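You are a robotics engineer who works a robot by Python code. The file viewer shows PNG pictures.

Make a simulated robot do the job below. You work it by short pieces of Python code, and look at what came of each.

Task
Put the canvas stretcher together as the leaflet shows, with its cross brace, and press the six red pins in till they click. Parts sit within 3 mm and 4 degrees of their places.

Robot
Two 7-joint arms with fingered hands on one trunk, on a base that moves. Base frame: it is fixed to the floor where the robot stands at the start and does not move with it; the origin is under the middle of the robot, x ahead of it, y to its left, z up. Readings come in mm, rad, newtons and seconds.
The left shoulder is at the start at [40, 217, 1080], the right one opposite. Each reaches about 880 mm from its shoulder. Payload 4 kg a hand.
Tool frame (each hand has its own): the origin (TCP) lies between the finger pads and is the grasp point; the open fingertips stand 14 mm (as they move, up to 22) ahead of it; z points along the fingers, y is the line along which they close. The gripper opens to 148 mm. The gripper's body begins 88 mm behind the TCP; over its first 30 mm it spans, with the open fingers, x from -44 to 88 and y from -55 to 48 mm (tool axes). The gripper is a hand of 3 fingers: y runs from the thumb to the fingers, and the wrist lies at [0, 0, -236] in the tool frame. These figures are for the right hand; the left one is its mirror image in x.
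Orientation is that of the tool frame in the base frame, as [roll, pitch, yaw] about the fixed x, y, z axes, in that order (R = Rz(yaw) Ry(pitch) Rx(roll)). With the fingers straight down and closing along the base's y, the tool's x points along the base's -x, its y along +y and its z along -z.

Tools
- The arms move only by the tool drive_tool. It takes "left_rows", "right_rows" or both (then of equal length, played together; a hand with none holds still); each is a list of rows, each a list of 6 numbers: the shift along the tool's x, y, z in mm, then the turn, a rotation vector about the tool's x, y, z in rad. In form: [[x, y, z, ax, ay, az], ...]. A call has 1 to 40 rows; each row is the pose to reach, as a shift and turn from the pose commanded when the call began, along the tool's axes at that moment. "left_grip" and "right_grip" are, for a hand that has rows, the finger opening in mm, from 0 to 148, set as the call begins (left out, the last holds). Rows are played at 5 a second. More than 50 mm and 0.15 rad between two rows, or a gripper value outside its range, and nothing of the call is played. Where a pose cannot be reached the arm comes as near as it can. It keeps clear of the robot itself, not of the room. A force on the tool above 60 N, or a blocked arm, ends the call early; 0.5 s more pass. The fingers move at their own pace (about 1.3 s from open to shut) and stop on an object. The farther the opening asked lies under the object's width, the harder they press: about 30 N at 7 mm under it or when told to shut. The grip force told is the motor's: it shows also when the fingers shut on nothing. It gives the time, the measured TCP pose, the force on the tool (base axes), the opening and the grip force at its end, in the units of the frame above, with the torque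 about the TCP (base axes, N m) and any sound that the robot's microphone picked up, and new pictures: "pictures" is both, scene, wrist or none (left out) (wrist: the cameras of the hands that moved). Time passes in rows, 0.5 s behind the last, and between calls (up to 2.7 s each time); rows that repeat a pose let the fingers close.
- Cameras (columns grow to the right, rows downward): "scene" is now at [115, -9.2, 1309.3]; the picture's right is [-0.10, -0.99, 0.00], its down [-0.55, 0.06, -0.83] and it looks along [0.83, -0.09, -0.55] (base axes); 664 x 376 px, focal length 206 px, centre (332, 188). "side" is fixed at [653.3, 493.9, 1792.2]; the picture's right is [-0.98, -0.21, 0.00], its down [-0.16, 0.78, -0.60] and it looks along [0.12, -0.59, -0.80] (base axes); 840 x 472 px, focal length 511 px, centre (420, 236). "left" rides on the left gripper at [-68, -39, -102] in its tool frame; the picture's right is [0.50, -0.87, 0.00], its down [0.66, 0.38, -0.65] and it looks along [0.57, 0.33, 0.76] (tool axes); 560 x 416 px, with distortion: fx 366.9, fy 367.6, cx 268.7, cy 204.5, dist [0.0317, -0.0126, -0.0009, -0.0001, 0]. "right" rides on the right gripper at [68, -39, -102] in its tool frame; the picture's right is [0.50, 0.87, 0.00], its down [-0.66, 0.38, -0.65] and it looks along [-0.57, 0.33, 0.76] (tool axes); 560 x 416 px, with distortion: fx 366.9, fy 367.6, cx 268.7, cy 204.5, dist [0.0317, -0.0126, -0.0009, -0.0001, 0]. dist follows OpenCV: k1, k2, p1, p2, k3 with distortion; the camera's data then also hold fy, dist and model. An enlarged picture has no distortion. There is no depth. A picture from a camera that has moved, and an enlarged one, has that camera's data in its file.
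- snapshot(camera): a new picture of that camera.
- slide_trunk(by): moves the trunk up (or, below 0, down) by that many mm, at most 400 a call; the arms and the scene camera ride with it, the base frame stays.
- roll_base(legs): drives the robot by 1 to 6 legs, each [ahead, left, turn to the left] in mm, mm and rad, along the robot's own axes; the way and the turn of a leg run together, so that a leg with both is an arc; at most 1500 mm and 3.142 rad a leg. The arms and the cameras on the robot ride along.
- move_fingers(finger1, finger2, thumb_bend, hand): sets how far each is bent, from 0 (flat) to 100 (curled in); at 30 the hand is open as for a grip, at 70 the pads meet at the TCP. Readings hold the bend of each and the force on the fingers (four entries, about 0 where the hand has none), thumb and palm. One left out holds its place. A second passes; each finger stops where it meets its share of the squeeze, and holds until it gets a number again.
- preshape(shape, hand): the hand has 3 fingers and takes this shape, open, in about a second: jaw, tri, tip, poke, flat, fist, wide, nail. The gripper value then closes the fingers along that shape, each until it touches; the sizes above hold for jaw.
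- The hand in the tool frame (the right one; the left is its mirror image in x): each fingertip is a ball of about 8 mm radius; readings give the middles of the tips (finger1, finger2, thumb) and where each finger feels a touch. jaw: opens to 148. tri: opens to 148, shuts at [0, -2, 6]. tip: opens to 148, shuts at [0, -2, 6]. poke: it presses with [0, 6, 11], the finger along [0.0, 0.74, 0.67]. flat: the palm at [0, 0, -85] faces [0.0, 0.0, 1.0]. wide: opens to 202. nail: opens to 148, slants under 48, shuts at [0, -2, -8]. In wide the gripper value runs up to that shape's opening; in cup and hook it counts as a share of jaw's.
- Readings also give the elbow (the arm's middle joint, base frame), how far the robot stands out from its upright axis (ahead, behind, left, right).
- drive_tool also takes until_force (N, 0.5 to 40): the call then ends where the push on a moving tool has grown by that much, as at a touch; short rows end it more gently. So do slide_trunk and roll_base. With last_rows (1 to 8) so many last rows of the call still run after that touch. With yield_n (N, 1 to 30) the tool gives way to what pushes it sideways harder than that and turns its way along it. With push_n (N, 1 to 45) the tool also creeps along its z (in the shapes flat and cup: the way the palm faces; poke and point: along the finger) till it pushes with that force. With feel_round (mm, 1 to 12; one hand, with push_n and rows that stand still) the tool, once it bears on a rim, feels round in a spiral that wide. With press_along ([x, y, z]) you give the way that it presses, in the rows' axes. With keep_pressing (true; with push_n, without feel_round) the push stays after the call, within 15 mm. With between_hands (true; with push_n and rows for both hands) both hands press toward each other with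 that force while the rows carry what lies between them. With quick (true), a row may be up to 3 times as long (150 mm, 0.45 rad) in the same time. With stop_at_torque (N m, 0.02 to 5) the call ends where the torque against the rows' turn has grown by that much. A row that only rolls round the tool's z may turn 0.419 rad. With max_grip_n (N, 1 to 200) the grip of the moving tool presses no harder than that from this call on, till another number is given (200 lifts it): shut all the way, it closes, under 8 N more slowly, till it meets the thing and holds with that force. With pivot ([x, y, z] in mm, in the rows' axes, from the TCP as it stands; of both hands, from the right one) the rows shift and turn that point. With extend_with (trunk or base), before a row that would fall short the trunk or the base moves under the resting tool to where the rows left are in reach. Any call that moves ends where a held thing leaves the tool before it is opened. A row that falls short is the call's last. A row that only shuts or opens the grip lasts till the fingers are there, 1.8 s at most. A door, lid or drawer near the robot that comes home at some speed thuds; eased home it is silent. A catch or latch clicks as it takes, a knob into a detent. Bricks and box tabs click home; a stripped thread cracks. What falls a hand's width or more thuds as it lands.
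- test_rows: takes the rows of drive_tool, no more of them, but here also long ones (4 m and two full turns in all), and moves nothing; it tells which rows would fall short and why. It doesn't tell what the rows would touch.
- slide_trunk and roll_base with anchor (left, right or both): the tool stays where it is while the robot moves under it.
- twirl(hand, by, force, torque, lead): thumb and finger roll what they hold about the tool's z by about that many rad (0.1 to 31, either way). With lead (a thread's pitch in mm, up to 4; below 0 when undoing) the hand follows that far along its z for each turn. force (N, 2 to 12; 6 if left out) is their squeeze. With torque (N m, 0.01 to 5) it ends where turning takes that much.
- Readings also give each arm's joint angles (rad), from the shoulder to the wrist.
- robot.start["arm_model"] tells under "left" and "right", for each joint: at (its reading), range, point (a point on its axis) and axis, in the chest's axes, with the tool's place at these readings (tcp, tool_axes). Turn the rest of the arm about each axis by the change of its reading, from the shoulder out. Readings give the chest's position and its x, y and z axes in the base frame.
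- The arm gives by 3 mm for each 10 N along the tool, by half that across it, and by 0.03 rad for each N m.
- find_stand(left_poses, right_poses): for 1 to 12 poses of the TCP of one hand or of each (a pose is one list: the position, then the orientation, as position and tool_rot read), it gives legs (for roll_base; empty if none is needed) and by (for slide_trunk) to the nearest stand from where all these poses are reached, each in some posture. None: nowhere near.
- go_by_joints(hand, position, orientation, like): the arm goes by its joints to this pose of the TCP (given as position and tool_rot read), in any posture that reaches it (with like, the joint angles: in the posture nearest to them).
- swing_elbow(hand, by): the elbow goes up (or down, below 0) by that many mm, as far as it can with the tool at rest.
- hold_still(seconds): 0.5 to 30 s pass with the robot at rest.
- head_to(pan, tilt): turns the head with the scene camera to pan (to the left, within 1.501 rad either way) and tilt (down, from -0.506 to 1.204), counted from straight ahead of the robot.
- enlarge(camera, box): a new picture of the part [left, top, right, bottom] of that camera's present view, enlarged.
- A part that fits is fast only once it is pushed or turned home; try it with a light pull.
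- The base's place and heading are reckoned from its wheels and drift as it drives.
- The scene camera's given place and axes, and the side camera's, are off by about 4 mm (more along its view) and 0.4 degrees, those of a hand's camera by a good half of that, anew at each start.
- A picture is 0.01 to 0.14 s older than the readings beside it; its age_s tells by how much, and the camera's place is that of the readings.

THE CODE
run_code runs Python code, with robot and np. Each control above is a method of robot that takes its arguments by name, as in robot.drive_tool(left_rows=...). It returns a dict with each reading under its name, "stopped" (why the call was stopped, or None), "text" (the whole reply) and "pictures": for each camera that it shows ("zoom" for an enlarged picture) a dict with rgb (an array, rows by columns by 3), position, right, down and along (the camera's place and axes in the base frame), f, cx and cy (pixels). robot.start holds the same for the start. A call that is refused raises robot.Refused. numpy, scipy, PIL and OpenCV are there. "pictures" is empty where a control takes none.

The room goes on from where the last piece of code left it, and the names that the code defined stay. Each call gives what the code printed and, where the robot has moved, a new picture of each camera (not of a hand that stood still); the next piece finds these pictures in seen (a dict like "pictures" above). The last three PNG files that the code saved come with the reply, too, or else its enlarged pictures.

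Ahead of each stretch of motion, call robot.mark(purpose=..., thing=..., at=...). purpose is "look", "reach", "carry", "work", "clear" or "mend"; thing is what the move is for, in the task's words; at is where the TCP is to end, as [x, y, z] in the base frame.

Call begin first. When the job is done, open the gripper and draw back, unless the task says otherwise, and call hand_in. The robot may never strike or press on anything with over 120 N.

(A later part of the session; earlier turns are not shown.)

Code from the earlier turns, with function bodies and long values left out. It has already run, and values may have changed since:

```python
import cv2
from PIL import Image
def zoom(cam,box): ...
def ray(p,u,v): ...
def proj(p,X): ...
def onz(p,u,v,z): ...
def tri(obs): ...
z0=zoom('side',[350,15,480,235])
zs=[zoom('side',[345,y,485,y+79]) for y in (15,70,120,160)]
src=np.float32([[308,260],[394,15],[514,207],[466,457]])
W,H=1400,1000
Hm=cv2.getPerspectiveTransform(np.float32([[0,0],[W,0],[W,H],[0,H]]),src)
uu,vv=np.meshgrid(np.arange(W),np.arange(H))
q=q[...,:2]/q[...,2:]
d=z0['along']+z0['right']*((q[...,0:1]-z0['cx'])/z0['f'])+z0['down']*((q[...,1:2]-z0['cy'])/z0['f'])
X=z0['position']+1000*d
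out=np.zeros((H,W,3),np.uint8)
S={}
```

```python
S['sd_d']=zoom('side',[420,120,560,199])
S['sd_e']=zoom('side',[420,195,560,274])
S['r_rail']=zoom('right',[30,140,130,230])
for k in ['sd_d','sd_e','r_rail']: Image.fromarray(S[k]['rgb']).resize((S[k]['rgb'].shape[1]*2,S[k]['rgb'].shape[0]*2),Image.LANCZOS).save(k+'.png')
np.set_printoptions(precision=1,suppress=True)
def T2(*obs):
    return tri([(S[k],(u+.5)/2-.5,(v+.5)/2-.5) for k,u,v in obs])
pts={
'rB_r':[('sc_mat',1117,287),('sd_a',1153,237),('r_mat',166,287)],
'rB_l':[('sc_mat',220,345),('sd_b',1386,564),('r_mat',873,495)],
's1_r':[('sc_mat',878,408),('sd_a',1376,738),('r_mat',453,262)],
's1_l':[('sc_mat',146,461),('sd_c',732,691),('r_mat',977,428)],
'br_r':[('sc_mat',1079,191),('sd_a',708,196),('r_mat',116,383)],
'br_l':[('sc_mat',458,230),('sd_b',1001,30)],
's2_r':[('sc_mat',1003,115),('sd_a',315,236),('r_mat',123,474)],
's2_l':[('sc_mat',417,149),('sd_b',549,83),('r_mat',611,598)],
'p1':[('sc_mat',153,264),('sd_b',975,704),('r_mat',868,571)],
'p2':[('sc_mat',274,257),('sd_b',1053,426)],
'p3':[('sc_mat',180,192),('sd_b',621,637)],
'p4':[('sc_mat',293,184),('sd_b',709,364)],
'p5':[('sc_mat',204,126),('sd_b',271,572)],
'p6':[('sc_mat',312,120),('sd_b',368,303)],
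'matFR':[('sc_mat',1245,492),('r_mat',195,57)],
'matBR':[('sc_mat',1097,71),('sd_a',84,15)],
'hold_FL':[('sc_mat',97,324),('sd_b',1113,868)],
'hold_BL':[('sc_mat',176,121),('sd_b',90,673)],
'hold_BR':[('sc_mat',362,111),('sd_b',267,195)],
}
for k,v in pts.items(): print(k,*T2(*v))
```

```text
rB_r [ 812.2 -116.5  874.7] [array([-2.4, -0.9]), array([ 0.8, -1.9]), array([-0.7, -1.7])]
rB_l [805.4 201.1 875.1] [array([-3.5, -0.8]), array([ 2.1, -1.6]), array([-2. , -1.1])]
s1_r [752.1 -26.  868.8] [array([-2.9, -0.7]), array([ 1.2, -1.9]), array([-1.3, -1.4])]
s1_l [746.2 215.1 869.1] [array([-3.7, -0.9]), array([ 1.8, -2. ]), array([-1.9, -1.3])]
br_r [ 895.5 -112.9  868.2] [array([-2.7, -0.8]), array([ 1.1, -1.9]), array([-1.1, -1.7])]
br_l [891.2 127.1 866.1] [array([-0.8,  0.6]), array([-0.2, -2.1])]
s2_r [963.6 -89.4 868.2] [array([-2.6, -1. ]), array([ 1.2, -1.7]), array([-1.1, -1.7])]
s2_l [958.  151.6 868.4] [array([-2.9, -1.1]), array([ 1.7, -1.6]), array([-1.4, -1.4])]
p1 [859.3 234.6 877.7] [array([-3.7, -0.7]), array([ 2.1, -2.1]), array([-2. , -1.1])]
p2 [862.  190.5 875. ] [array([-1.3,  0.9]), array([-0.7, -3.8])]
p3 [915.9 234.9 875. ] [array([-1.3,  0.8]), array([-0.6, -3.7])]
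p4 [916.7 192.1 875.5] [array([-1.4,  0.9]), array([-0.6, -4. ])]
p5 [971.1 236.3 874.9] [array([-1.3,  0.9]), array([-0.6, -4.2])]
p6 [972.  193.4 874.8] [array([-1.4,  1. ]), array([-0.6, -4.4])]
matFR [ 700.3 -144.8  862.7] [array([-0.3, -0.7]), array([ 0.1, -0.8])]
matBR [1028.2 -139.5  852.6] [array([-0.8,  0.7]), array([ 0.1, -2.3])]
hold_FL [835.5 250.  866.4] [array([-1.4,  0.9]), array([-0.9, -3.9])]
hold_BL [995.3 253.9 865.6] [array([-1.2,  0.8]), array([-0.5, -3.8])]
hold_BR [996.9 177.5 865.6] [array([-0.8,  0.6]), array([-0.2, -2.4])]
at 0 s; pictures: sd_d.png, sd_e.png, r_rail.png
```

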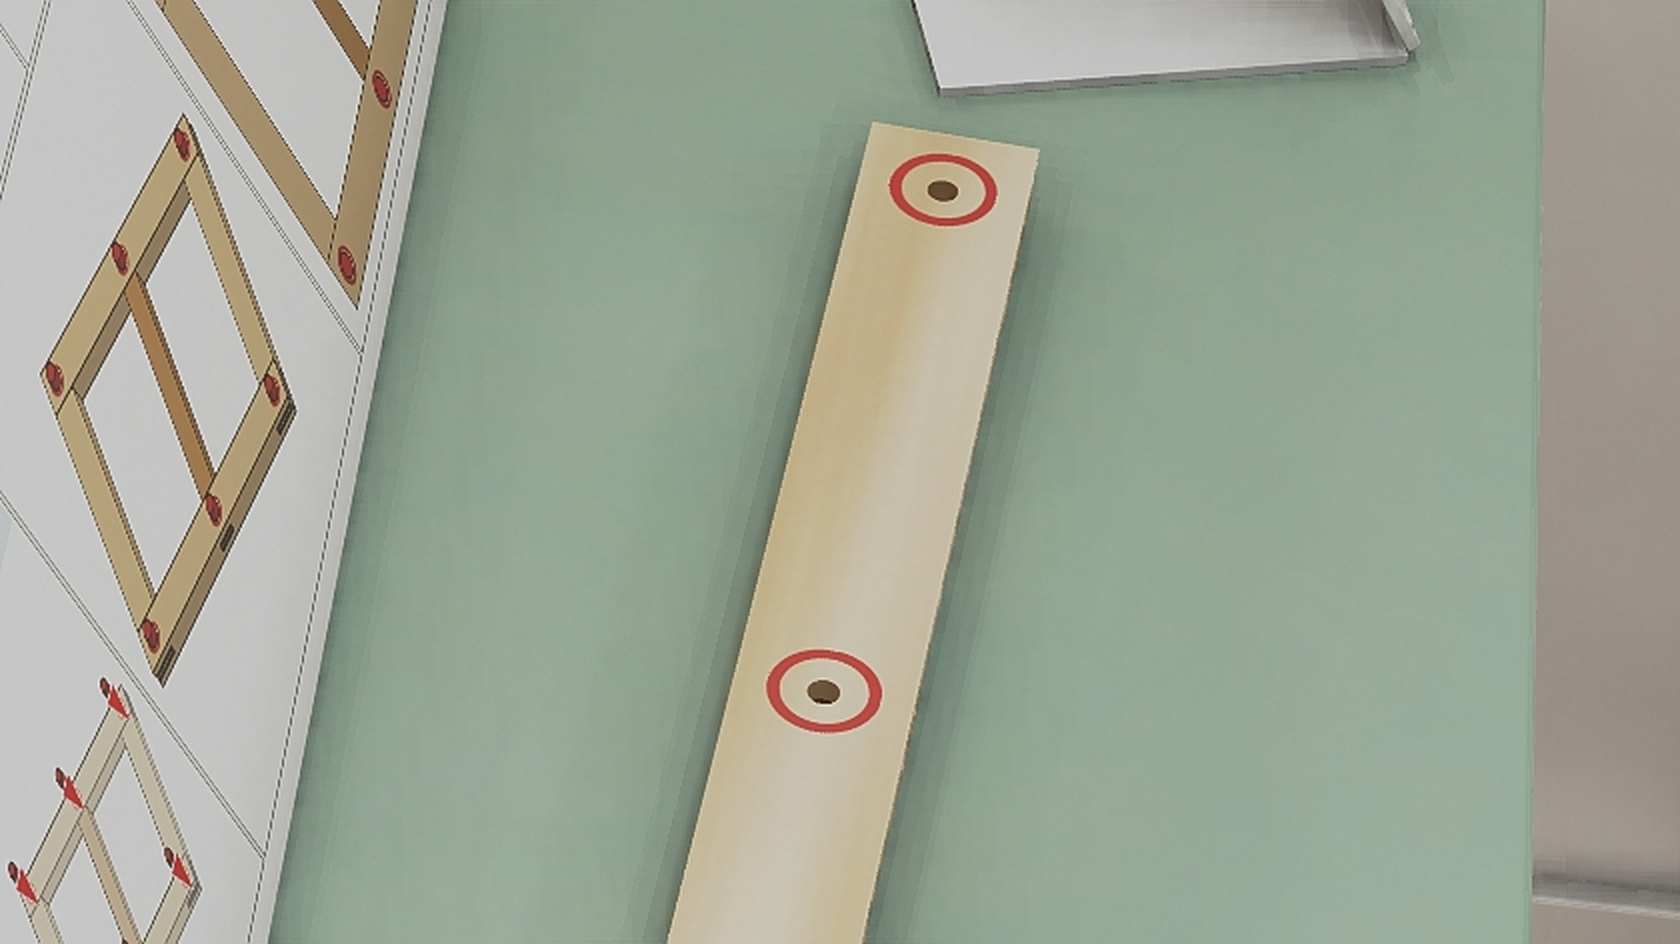

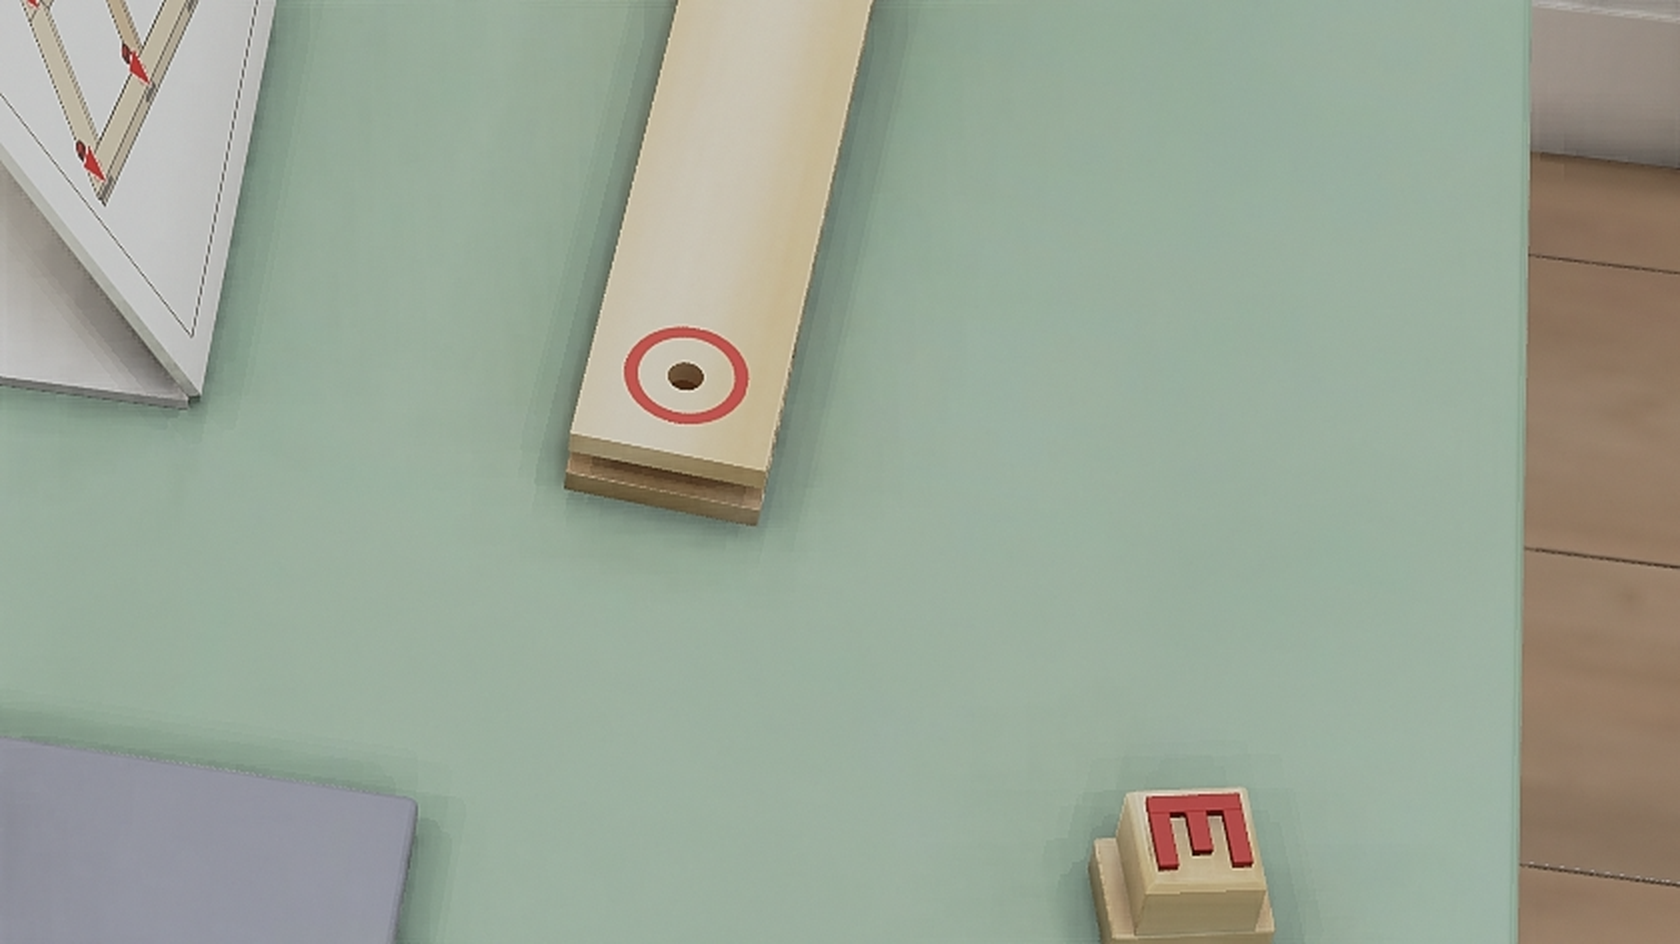

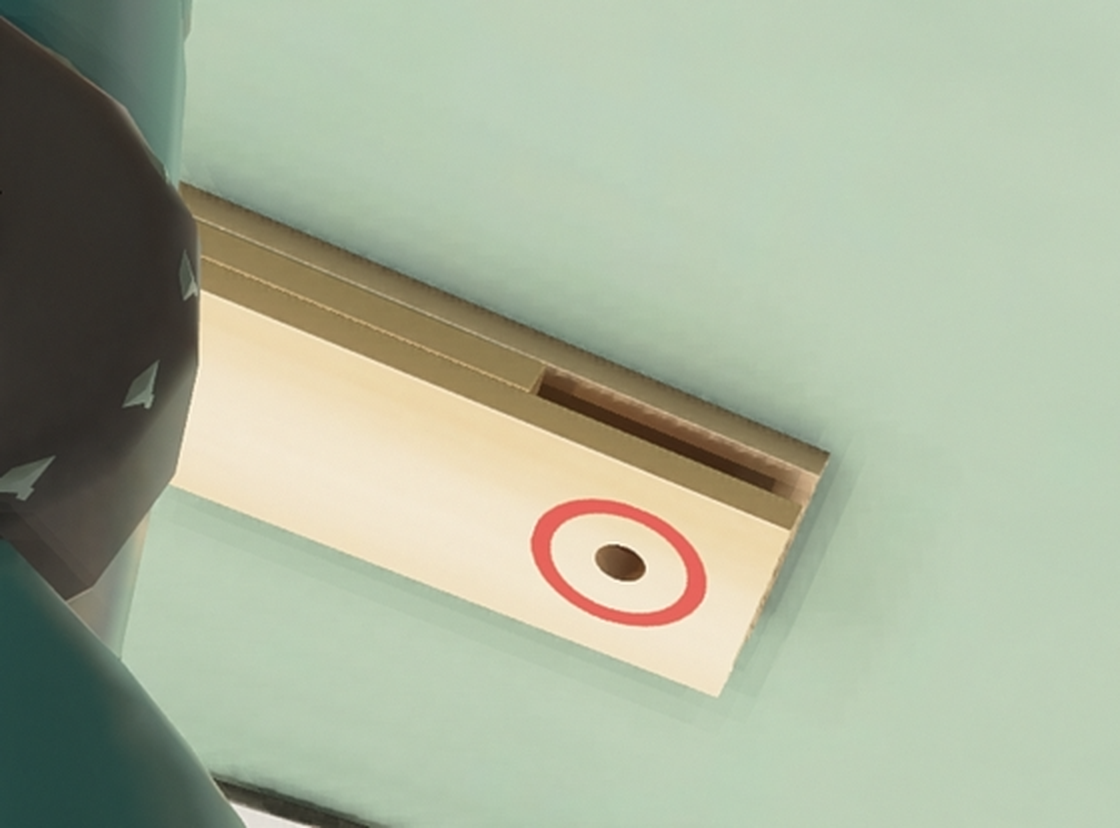

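```python
pts.update({
'rA_l':[('sc_rail',152,378),('sd_e',685,376),('r_rail',620,562)],
'rA_m':[('sc_rail',677,358),('sd_d',823,691)],
'rA_FL':[('sc_rail',105,422),('sd_e',768,470),('r_rail',789,530)],
'rA_BL':[('sc_rail',73,342),('sd_e',571,434),('r_rail',718,697)],
'rA_FLb':[('sc_rail',100,468),('sd_e',758,525),('r_rail',830,453)],
'rA_FR':[('sc_rail',1294,377),('sd_d',1040,150)],
'leaf_FL':[('sc_rail',19,247),('sd_e',200,398)],
})
for k in list(pts)[-7:]: print(k,*T2(*pts[k]))
def ortho(p,z,x0,x1,y0,y1,s):
    ys=np.arange(y1,y0,-1/s); xs=np.arange(x1,x0,-1/s)
    Y,X=np.meshgrid(ys,xs)
    m=proj(p,np.stack([X,Y,np.full_like(X,z)],-1)).astype(np.float32)
    return cv2.remap(p['rgb'],m[...,0],m[...,1],cv2.INTER_CUBIC)
def grid(im,x0,x1,y0,y1,s,step=100):
    im=im.copy()
    for x in range(int(np.ceil(x0/step))*step,int(x1)+1,step):
        v=int(round((x1-x)*s)); cv2.line(im,(0,v),(im.shape[1],v),(0,0,255),1); cv2.putText(im,str(x),(2,v-2),0,.45,(0,0,0),1)
    for y in range(int(np.ceil(y0/step))*step,int(y1)+1,step):
        u=int(round((y1-y)*s)); cv2.line(im,(u,0),(u,im.shape[0]),(0,0,255),1); cv2.putText(im,str(y),(u+2,12),0,.45,(0,0,0),1)
    return im
P0=robot.start['pictures']
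b=(350,1200,-1100,450,1.0)
Image.fromarray(grid(ortho(P0['side'],850,*b),*b)).save('o1.png')
Image.fromarray(grid(ortho(P0['scene'],850,*b),*b)).save('o2.png')
print(robot.start['arm_model'])
```

```text
rA_l [ 674.4 -246.3  866.6] [array([-2.8, -0.8]), array([ 0.7, -1.6]), array([-1.9, -4. ])]
rA_m [ 668.  -405.9  865.4] [array([-0.8,  0.6]), array([ 0.3, -1.1])]
rA_FL [ 655.8 -226.6  866.9] [array([-2.7, -1.3]), array([ 0.6, -1.4]), array([-1.4, -4.8])]
rA_BL [ 693.9 -227.9  866.8] [array([-3. , -0.7]), array([ 0.7, -2.1]), array([-1.8, -4.2])]
rA_FLb [ 655.9 -226.9  849.4] [array([-3.6, -0.7]), array([ 0.9, -2. ]), array([-2.8, -4.4])]
rA_FR [ 641.3 -582.9  864.7] [array([-0.8,  0.6]), array([ 0.5, -1. ])]
leaf_FL [ 767.2 -234.3  850.1] [array([-0.6,  0.5]), array([ 0.2, -1.2])]
{'left': {'at': [2.22634, 0.57718, -1.83486, 1.35542, -1.87029, 2.24572, -1.61391], 'range': [[-1.15192, 2.96706], [-0.40143, 2.56563], [-2.56563, 2.56563], [0.03491, 2.51327], [-2.86234, 2.86234], [-2.86234, 2.86234], [-3.00197, 3.00197]], 'point': [[35.4, 146.3, 1.0], [35.4, 216.5, 1.0], [107.9, 276.2, 57.3], [294.5, 391.4, 192.1], [372.8, 352.8, 226.4], [505.9, 225.5, 268.6], [506.3, 225.5, 213.6]], 'axis': [[0.0, -1.0, -0.0001], [-0.613, -0.0001, 0.7901], [-0.662, -0.5457, -0.5138], [0.4792, 0.2189, -0.85], [-0.7044, 0.6737, -0.2237], [-0.0414, 0.8651, 0.4999], [-0.0075, 0.0, 1.0]], 'slides': [False, False, False, False, False, False, False], 'tcp': [507.7, 225.5, 32.9], 'tool_axes': [[-1.0, -0.0003, -0.0075], [-0.0003, 1.0, 0.0], [0.0075, 0.0, -1.0]]}, 'right': {'at': [2.16299, 0.62396, -1.31895, 1.90101, -1.8579, 2.48936, 2.06595], 'range': [[-1.15192, 2.96706], [-0.40143, 2.56563], [-2.56563, 2.56563], [0.03491, 2.51327], [-2.86234, 2.86234], [-2.86234, 2.86234], [-3.00197, 3.00197]],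 'point': [[35.4, -146.5, 1.0], [35.4, -216.7, 1.0], [108.9, -280.7, 50.9], [290.5, -406.4, 183.2], [321.0, -332.5, 232.2], [338.5, -156.2, 297.9], [338.9, -156.2, 242.9]], 'axis': [[0.0, -1.0, -0.0001], [0.5617, 0.0001, -0.8274], [0.6715, -0.5843, 0.4558], [-0.6644, -0.2022, 0.7195], [0.0927, 0.9329, 0.3479], [-0.4065, 0.7636, -0.5017], [0.0067, 0.0017, -1.0]], 'slides': [False, False, False, False, False, False, False], 'tcp': [340.1, -155.9, 62.2], 'tool_axes': [[-1.0, 0.0021, -0.0067], [0.0021, 1.0, 0.0017], [0.0067, 0.0017, -1.0]]}}
at 0 s; pictures: o1.png, o2.png
```

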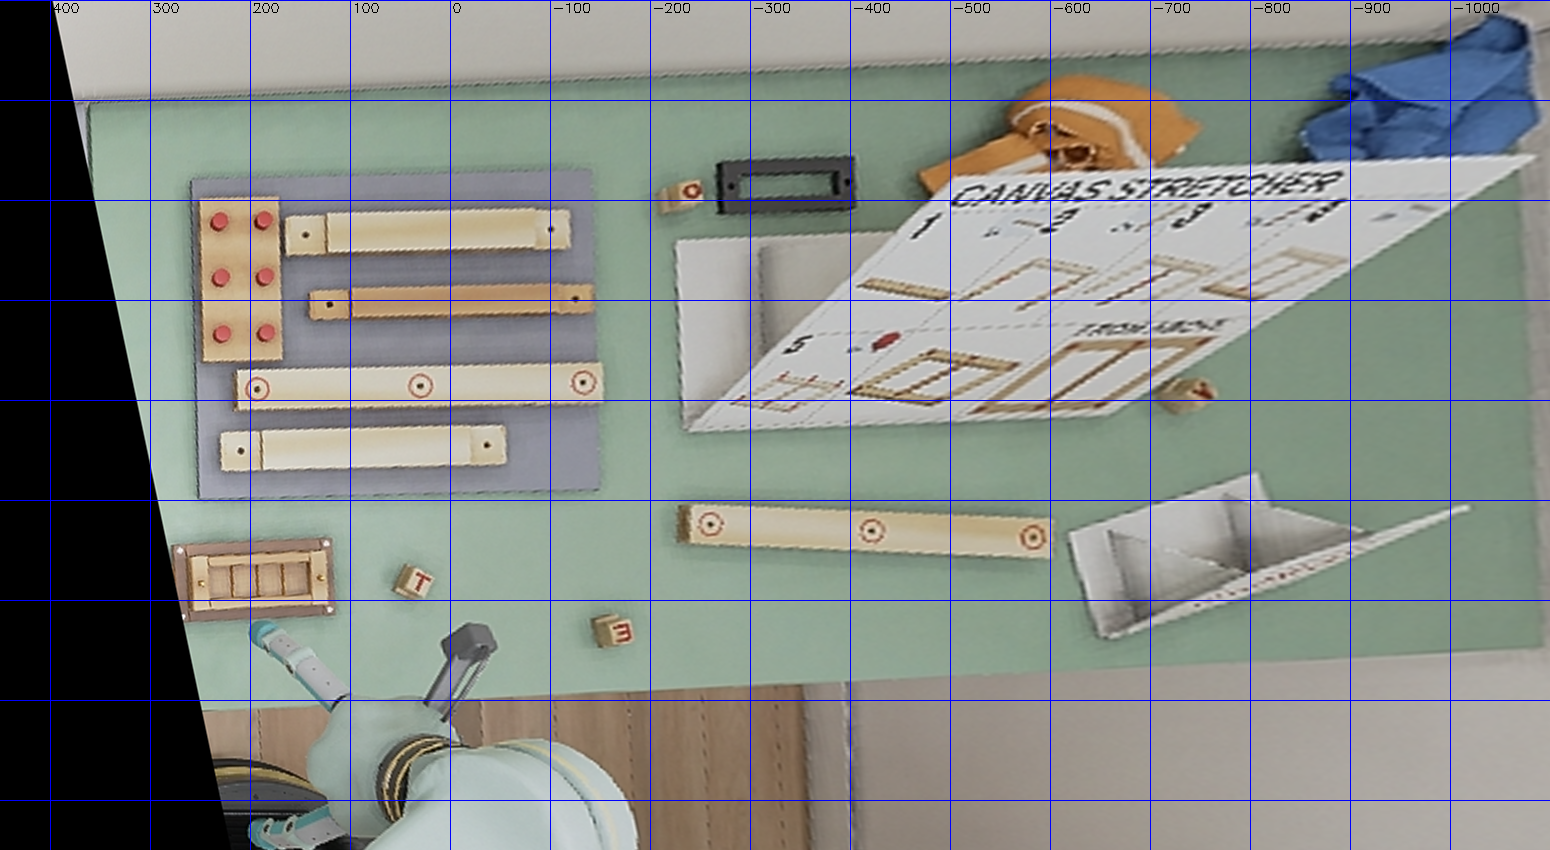

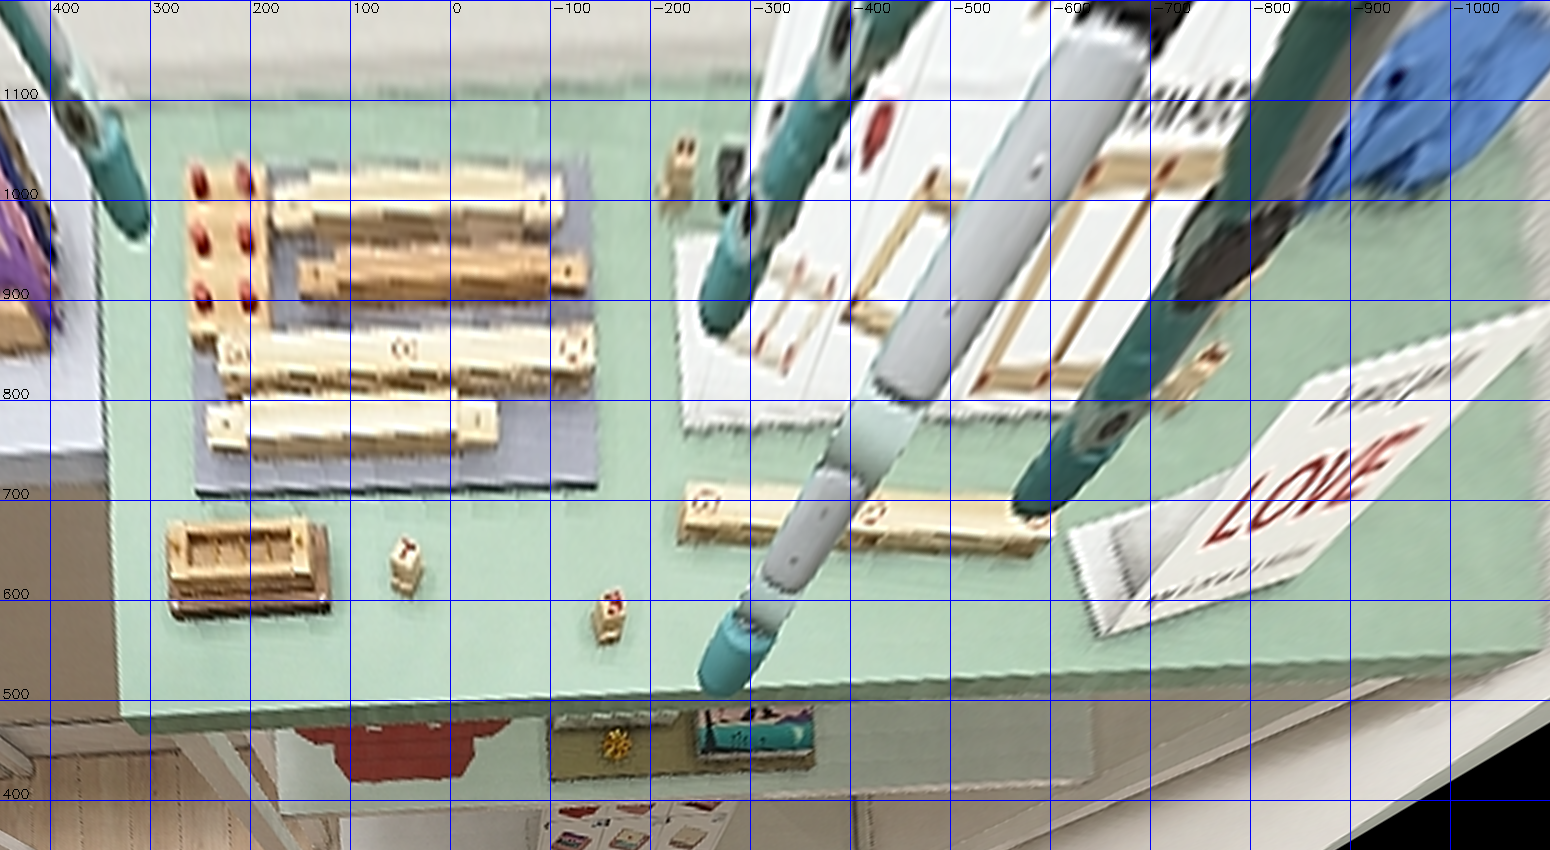

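```python
S['sc_low']=zoom('scene',[170,200,490,376])
S['sd_base']=zoom('side',[520,250,840,472])
for k in ['sc_low','sd_base']: Image.fromarray(S[k]['rgb']).resize((S[k]['rgb'].shape[1]*2,S[k]['rgb'].shape[0]*2),Image.LANCZOS).save(k+'.png')
print('leaf TL',tri([(P0['scene'],367.5,112.5),(z0,308,260)]))
print('leaf TR by z', onz(z0,394,15,1120), 'BR',onz(z0,514,207,850))
# base outline from the left camera
def undist(p,u,v):
    if p.get('dist') is None: return u,v
    K=np.array([[p['f'],0,p['cx']],[0,p['fy'],p['cy']],[0,0,1]])
    q=cv2.undistortPoints(np.array([[[u,v]]],float),K,np.array(p['dist']),P=K)[0,0]
    return q[0],q[1]
for uv in [(331,60),(335,110),(355,150),(400,170),(352,10)]:
    print(uv,[onz(P0['left'],*undist(P0['left'],*uv),z)[:2] for z in (50,150,250)])
dn=[np.pi,0,np.pi]
for pose in [[961,31,872],[971,236,885]]:
    r=robot.find_stand(left_poses=[pose+dn]); print(r['text'])
```

```text
leaf TL (array([ 920.4, -230.5, 1109.9]), [array([-0.2,  0.3]), array([ 0.2, -1.3])])
leaf TR by z [ 931.7 -629.5 1120. ] BR [ 783.2 -659.5  850. ]
(331, 60) [array([132.3, 226.6]), array([171.4, 223.2]), array([210.6, 219.8])]
(335, 110) [array([-28.2, 281.9]), array([ 24.8, 273.7]), array([ 77.8, 265.5])]
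(355, 150) [array([-212.4,  281.4]), array([-143.5,  273.2]), array([-74.6, 265. ])]
(400, 170) [array([-384. ,  165.3]), array([-300.3,  167.2]), array([-216.6,  169. ])]
(352, 10) [array([230.4, 119.4]), array([261. , 125.2]), array([291.7, 131. ])]
legs: [[225.0, 0.0, 0.0], [0.0, 0.0, -1.047]]
by: 0.0
legs: [[225.0, 150.0, 0.0], [0.0, 0.0, -1.047]]
by: 0.0
at 0 s; pictures: scene, side, sc_low.png, sd_base.png
```

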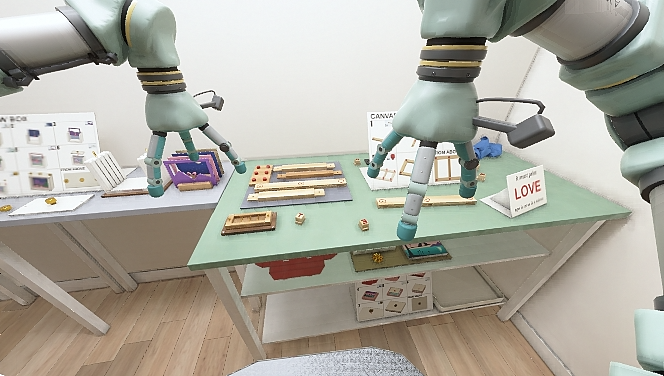

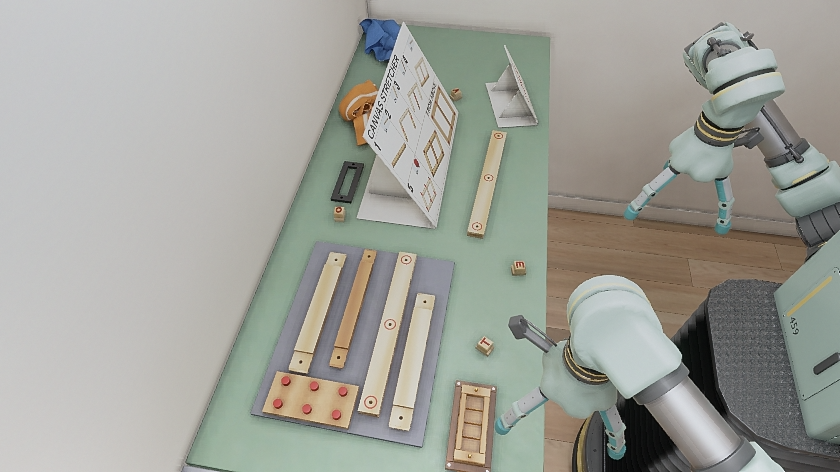

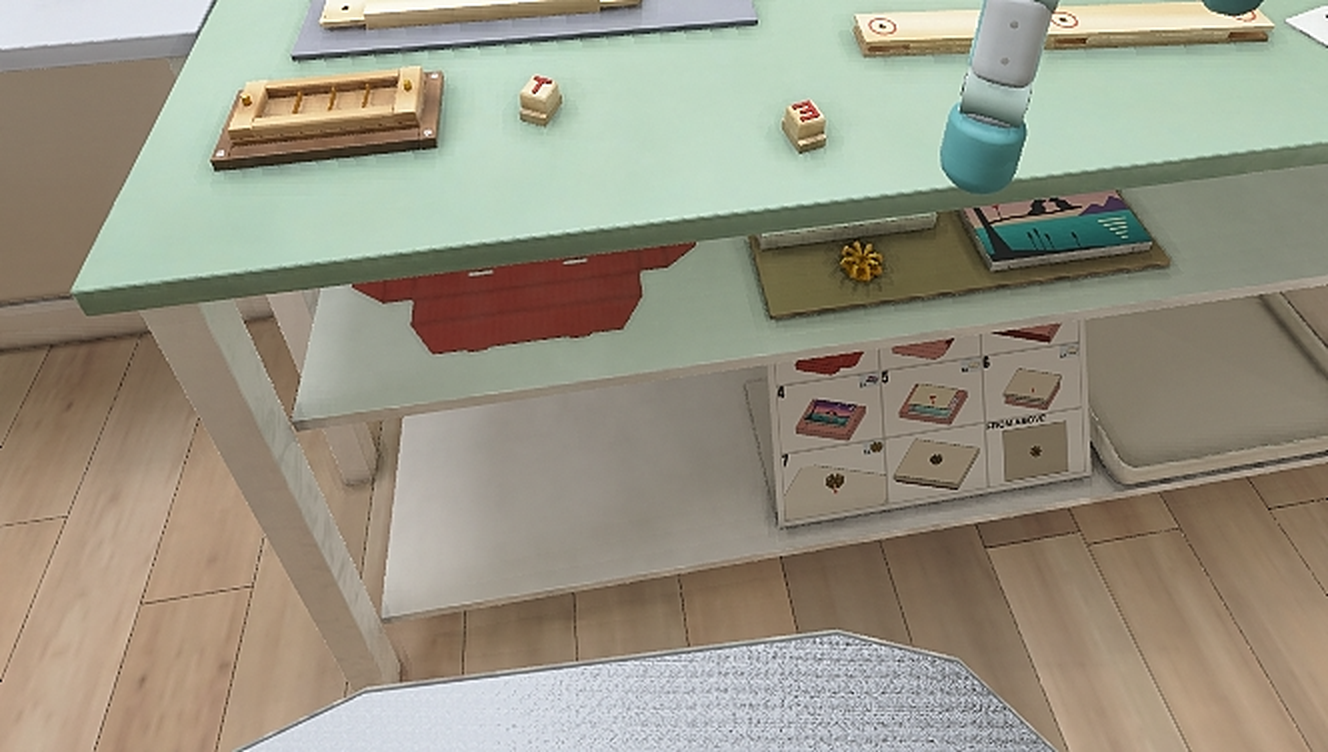

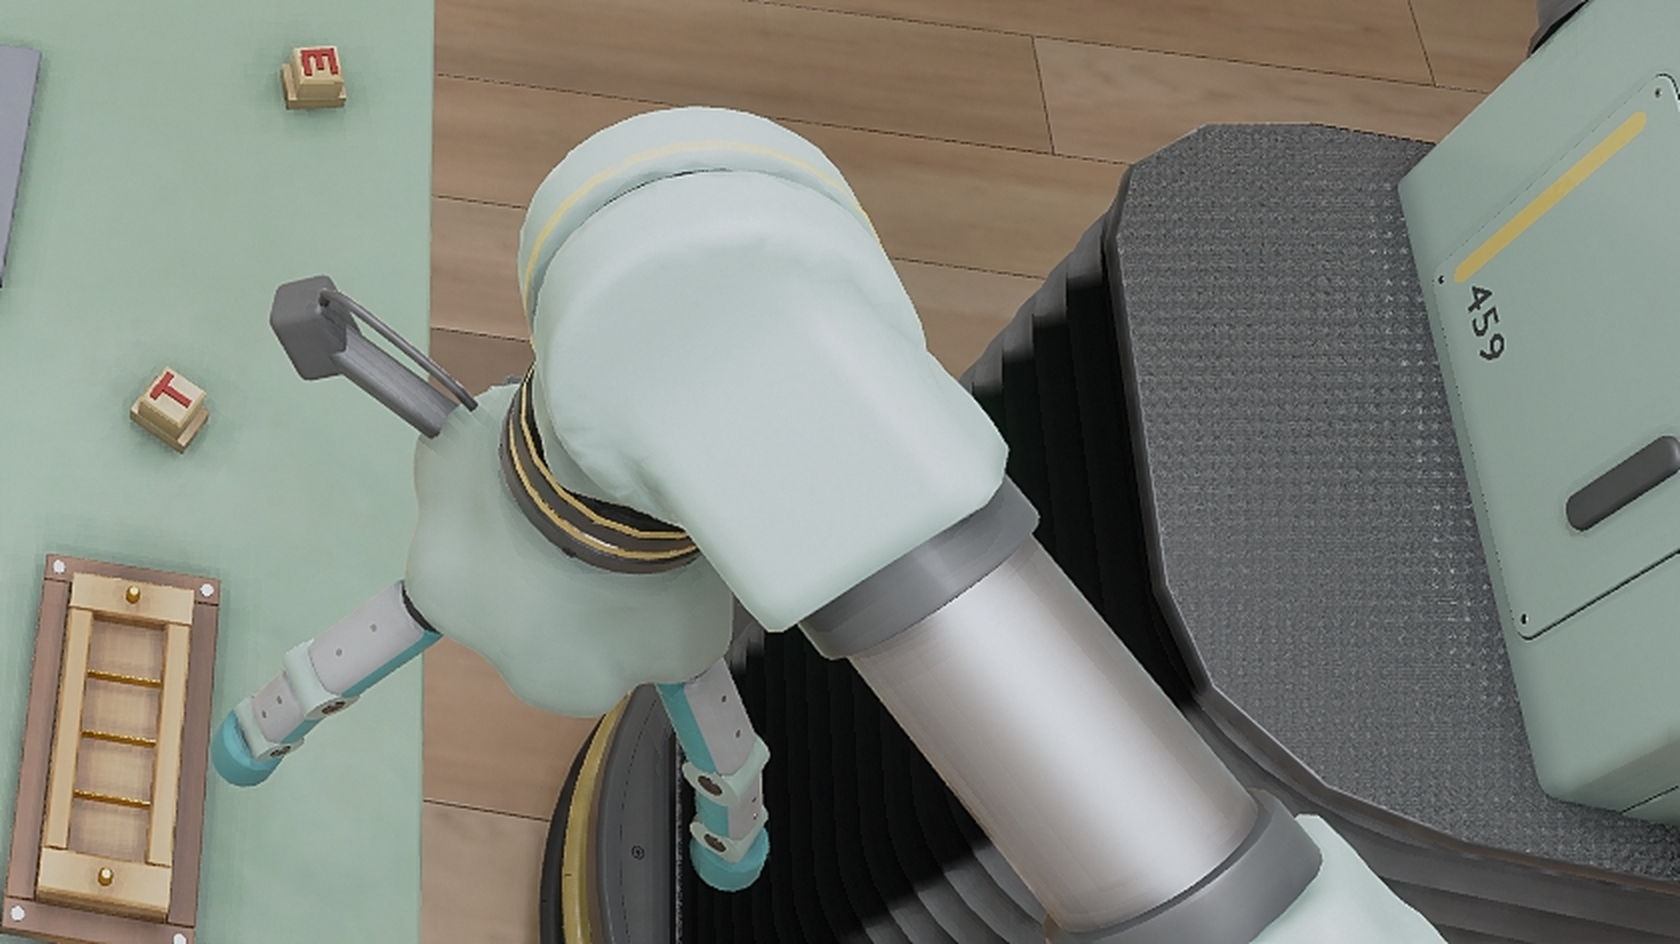

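```python
for a,bb in [((835,632),(1130,168)),((835,632),(1105,235)),((365,688),(1155,590)),((960,658),(1203,125)),((960,658),(1130,168))]:
    print(a,bb,*T2(('sc_low',*a),('sd_base',*bb)))
pr=P0['right']; pru=dict(pr); pru['dist']=None
def h(u,v): return (u+.5)/2-.5,(v+.5)/2-.5
print('shelf1',tri([(S['sc_low'],*h(293,420)),(pru,*undist(pr,392,163))]))
print('shelf2',tri([(S['sc_low'],*h(385,615)),(pru,*undist(pr,360,91))]))
print('corner',tri([(S['sc_low'],*h(73,291)),(pru,*undist(pr,496,253))]))
print('leg',onz(S['sc_low'],*h(402,680),0))
for z in (100,150,200,250):
    print(z,[onz(S['sd_base'],*h(*uv),z)[:2] for uv in [(541,900),(560,780),(620,700)]])
```

```text
(835, 632) (1130, 168) [226.3 -82.6 982.7] [array([ 12.4, -15.1]), array([ 6.9, 12.8])]
(835, 632) (1105, 235) [229.2 -78.7 951.7] [array([ 0.4, -0.5]), array([0.3, 0.5])]
(365, 688) (1155, 590) [229.7  83.  950.6] [array([-1.1,  1.2]), array([-0.8, -1. ])]
(960, 658) (1203, 125) [ 205.2 -107.3 1000.2] [array([ 4. , -4.5]), array([1.7, 3.8])]
(960, 658) (1130, 168) [ 215.8 -116.9  954.3] [array([-1.4,  1.5]), array([-0.5, -1.4])]
shelf1 (array([552.6, 279.5, 559.6]), [array([1.1, 2.3]), array([0. , 1.9])])
shelf2 (array([543. , 269.7, 188.2]), [array([-0.8, -1.8]), array([ 0. , -1.3])])
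corner (array([479.3, 322.6, 856.7]), [array([-0.2, -0.8]), array([-0. , -0.6])])
leg [539.1 281.2   0. ]
100 [array([272.2,   5.5]), array([260.7, -84.1]), array([ 216.8, -154.6])]
150 [array([283.4,  19.9]), array([272.3, -67. ]), array([ 229.7, -135.4])]
200 [array([294.7,  34.3]), array([283.9, -49.9]), array([ 242.6, -116.3])]
250 [array([306. ,  48.8]), array([295.5, -32.8]), array([255.5, -97.1])]
at 0 s; pictures: none, as the robot has not moved
```

```python
import pickle, scipy.optimize as so, scipy.ndimage as ndi
from scipy.spatial.transform import Rotation as Rot
SZ={'scene':(664,376),'side':(840,472),'left':(560,416),'right':(560,416)}
def snap(cam): return robot.snapshot(camera=cam)['pictures'][cam]
def zoom_at(cam,base,X,k=6,half=None):
    u,v=proj(base,X); W,H=SZ[cam]
    if half is not None:
        d=(np.asarray(X)-base['position'])@base['along']
        k=min(6,max(1.0,H/(2*half*base['f']/d)))
    w,h=W/k,H/k
    l=min(max(u-w/2,0),W-w); t=min(max(v-h/2,0),H-h)
    return zoom(cam,[int(l),int(t),min(W,int(l+w+1)),min(H,int(t+h+1))])
def samp(p,X,img=None):
    m=(proj(p,X)-0.5).astype(np.float32)
    img=p['rgb'] if img is None else img
    sh=m.shape[:-1]; m=m.reshape(sh[0],-1,2)
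    o=cv2.remap(img.astype(np.float32),m[...,0],m[...,1],cv2.INTER_LINEAR,borderMode=cv2.BORDER_CONSTANT,borderValue=(np.nan,)*3)
    return o.reshape(sh+img.shape[2:])
def patch(p,X0,half=22,s=8):
    a=(np.arange(2*half*s)+.5)/s-half
    Y,X=np.meshgrid(X0[1]-a,X0[0]-a)
    return samp(p,np.stack([X,Y,np.full_like(X,X0[2])],-1)),a
def redness(im): return (im[...,0]-im[...,1])/(im[...,0]+im[...,1]+20)
def circfit(P,r=None,sc=.15):
    c=P.mean(0); r0=np.linalg.norm(P-c,axis=1).mean()
    f=lambda q:np.linalg.norm(P-q[:2],axis=1)-(q[2] if r is None else r)
    s=so.least_squares(f,[*c,r0],loss='soft_l1',f_scale=sc); s=so.least_squares(f,s.x,loss='cauchy',f_scale=sc)
    return s.x,np.median(abs(f(s.x)))
def find_ring(p,X0,half=24):
    X0=np.array(X0,float); s=4
    im,a=patch(p,X0,half+14,s); red=np.nan_to_num(redness(im)); m=(red>0.17).astype(np.float32)
    yy,xx=np.mgrid[-16*s:16*s+1,-16*s:16*s+1]; rr=np.hypot(xx,yy)/s
    k=((rr>9.7)&(rr<12.2))*1.0-0.5*((rr>5)&(rr<8.5))-0.5*((rr>13.5)&(rr<16))
    c=cv2.filter2D(m,-1,k.astype(np.float32)); i,j=np.unravel_index(c.argmax(),c.shape)
    C=X0-[a[i],a[j],0]
    th=np.linspace(0,2*np.pi,120,endpoint=False); rs=np.arange(7,15,.05)
    for it in range(2):
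        D=np.stack([np.cos(th),np.sin(th),0*th],-1)
        pr=redness(samp(p,C+D[:,None]*rs[None,:,None])); P=[]
        for d,q in zip(D,pr):
            if np.isnan(q).any(): continue
            lo=max(q[:15].mean(),q[-15:].mean()); hi=q.max()
            if hi<0.17 or lo>0.16 or min(q[:15].mean(),q[-15:].mean())<-0.01: continue
            w=np.clip(q-(lo+hi)/2+0.03,0,.06); P.append((C+d*(w@rs)/w.sum())[:2])
        if len(P)<25: return None
        q,e=circfit(np.array(P)); C[:2]=q[:2]
    return C,q[2],e,len(P)
def find_hole(p,X0,half=10,R=3.7):
    X0=np.array(X0,float); s=6
    im,a=patch(p,X0,half+6,s); g=np.log(np.nan_to_num(im.mean(-1),nan=128)+10)
    yy,xx=np.mgrid[-7*s:7*s+1,-7*s:7*s+1]; rr=np.hypot(xx,yy)/s
    k1=(rr<R)*1.0;k2=((rr>R+.3)&(rr<R+2.5))*1.0; k=k2/k2.sum()-k1/k1.sum()
    c=cv2.filter2D(g,-1,k.astype(np.float32)); c[:6*s]=c[-6*s:]=-9; c[:,:6*s]=c[:,-6*s:]=-9
    i,j=np.unravel_index(c.argmax(),c.shape); C=X0-[a[i],a[j],0]
    th=np.linspace(0,2*np.pi,72,endpoint=False); D=np.stack([np.cos(th),np.sin(th),0*th],-1)
    for w in (1.5,.8):
        rs=np.arange(R-w,R+w,.04)
        pr=samp(p,C+D[:,None]*rs[None,:,None]).mean(-1); gr=ndi.gaussian_filter1d(pr,3,axis=1,order=1)
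        if np.isnan(gr).all(1).mean()>.6: return None
        ok=~np.isnan(gr).any(1)
        P=(C+D*rs[np.nan_to_num(gr).argmax(1)][:,None])[ok,:2]
        q,e=circfit(P); C[:2]=q[:2]
    return C,q[2],e,len(P)
def camR(p):
    return Rot.from_matrix(np.stack([p['right'],p['down'],p['along']],1)).as_matrix()
OBS=[]; STAND=0
def addobs(name,cam,p,C,sig=1.0):
    R=camR(p); d=(np.asarray(C)-p['position']); 
    dc=np.array([d@p['right'],d@p['down'],d@p['along']])
    OBS.append(dict(n=name,cam=cam,st=STAND,pos=np.array(p['position'],float),R=R,xy=dc[:2]/dc[2],sig=sig))
G={'rB_r':[812,-116.5,874],'rB_m':[809,42,874],'rB_l':[805.4,201,874],'rA_l':[674.4,-246.3,867],'rA_m':[668,-405.9,867],'rA_r':[661,-565,867],
 's1_r':[752.1,-26,868],'s1_l':[746.2,215.1,868],'br_r':[895.5,-112.9,868],'br_l':[891.2,127.1,868],'s2_r':[963.6,-89.4,868],'s2_l':[958,151.6,868]}
vis={'scene':[k for k in G if k!='rA_r'],'side':list(G),'right':['rB_r','rB_m','rB_l','rA_l','s1_r','s1_l','br_r','s2_r']}
tiles=[]
for cam in vis:
    for n in vis[cam]:
        p=zoom_at(cam,P0[cam],G[n])
        r=(find_ring if n[0]=='r' else find_hole)(p,G[n])
        print(cam,n,None if r is None else (r[0],round(r[1],2),round(r[2],2),r[3]))
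        if r is not None:
            addobs(n,cam,p,r[0])
            im=np.nan_to_num(patch(p,r[0],15,4)[0]).astype(np.uint8); cv2.circle(im,(60,60),int(r[1]*4),(0,255,0),1); tiles.append(im)
def sheet(t,n=8,name='sheet.png'):
    t=list(t)
    while len(t)%n: t.append(t[0]*0)
    Image.fromarray(np.vstack([np.hstack(t[i:i+n]) for i in range(0,len(t),n)])).save(name)
sheet(tiles)
```

```text
scene rB_r (array([ 811.3, -118.7,  874. ]), np.float64(10.59), np.float64(0.04), 120)
scene rB_m (array([808.3,  39.8, 874. ]), np.float64(10.6), np.float64(0.04), 120)
scene rB_l (array([805.3, 198.4, 874. ]), np.float64(10.59), np.float64(0.04), 120)
scene rA_l (array([ 672.8, -247.7,  867. ]), np.float64(10.59), np.float64(0.03), 120)
scene rA_m (array([ 666.2, -405.9,  867. ]), np.float64(10.57), np.float64(0.04), 91)
scene s1_r (array([751.1, -28.1, 868. ]), np.float64(3.43), np.float64(0.09), 72)
scene s1_l (array([745.6, 212.4, 868. ]), np.float64(3.44), np.float64(0.13), 72)
scene br_r (array([ 893.5, -115. ,  868. ]), np.float64(3.39), np.float64(0.12), 72)
scene br_l (array([888.3, 125.3, 868. ]), np.float64(3.51), np.float64(0.08), 72)
scene s2_r (array([961.4, -91.5, 868. ]), np.float64(3.3), np.float64(0.1), 72)
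scene s2_l (array([955.9, 148.6, 868. ]), np.float64(3.38), np.float64(0.16), 72)
side rB_r (array([ 812.2, -116.2,  874. ]), np.float64(10.64), np.float64(0.02), 120)
side rB_m (array([809.1,  42.5, 874. ]), np.float64(10.64), np.float64(0.01), 120)
side rB_l (array([805.9, 201.3, 874. ]), np.float64(10.65), np.float64(0.01), 120)
side rA_l (array([ 674.2, -245.3,  867. ]), np.float64(10.63), np.float64(0.02), 120)
side rA_m (array([ 667.6, -403.6,  867. ]), np.float64(10.62), np.float64(0.02), 120)
side rA_r (array([ 661. , -561.8,  867. ]), np.float64(10.61), np.float64(0.02), 120)
side s1_r (array([752.2, -25.4, 868. ]), np.float64(3.58), np.float64(0.04), 72)
side s1_l (array([746.5, 215.5, 868. ]), np.float64(3.58), np.float64(0.04), 72)
side br_r (array([ 895.6, -112. ,  868. ]), np.float64(3.55), np.float64(0.06), 72)
side br_l (array([890.2, 128.6, 868. ]), np.float64(3.59), np.float64(0.03), 72)
side s2_r (array([963.7, -88.4, 868. ]), np.float64(3.54), np.float64(0.04), 72)
side s2_l (array([958.2, 152.2, 868. ]), np.float64(3.58), np.float64(0.04), 72)
right rB_r (array([ 815.1, -114.6,  874. ]), np.float64(10.69), np.float64(0.02), 120)
right rB_m (array([812.2,  45.5, 874. ]), np.float64(10.72), np.float64(0.02), 120)
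right rB_l (array([808.9, 205.9, 874. ]), np.float64(10.72), np.float64(0.03), 120)
right rA_l (array([ 675.8, -245.4,  867. ]), np.float64(10.68), np.float64(0.02), 120)
right s1_r (array([754.3, -23.5, 868. ]), np.float64(3.54), np.float64(0.04), 72)
right s1_l (array([748.7, 219.7, 868. ]), np.float64(3.52), np.float64(0.06), 72)
right br_r (array([ 898.1, -110.9,  868. ]), np.float64(3.51), np.float64(0.07), 72)
right s2_r (array([966.4, -87.2, 868. ]), np.float64(3.49), np.float64(0.08), 72)
at 0 s; pictures: sheet.png
```

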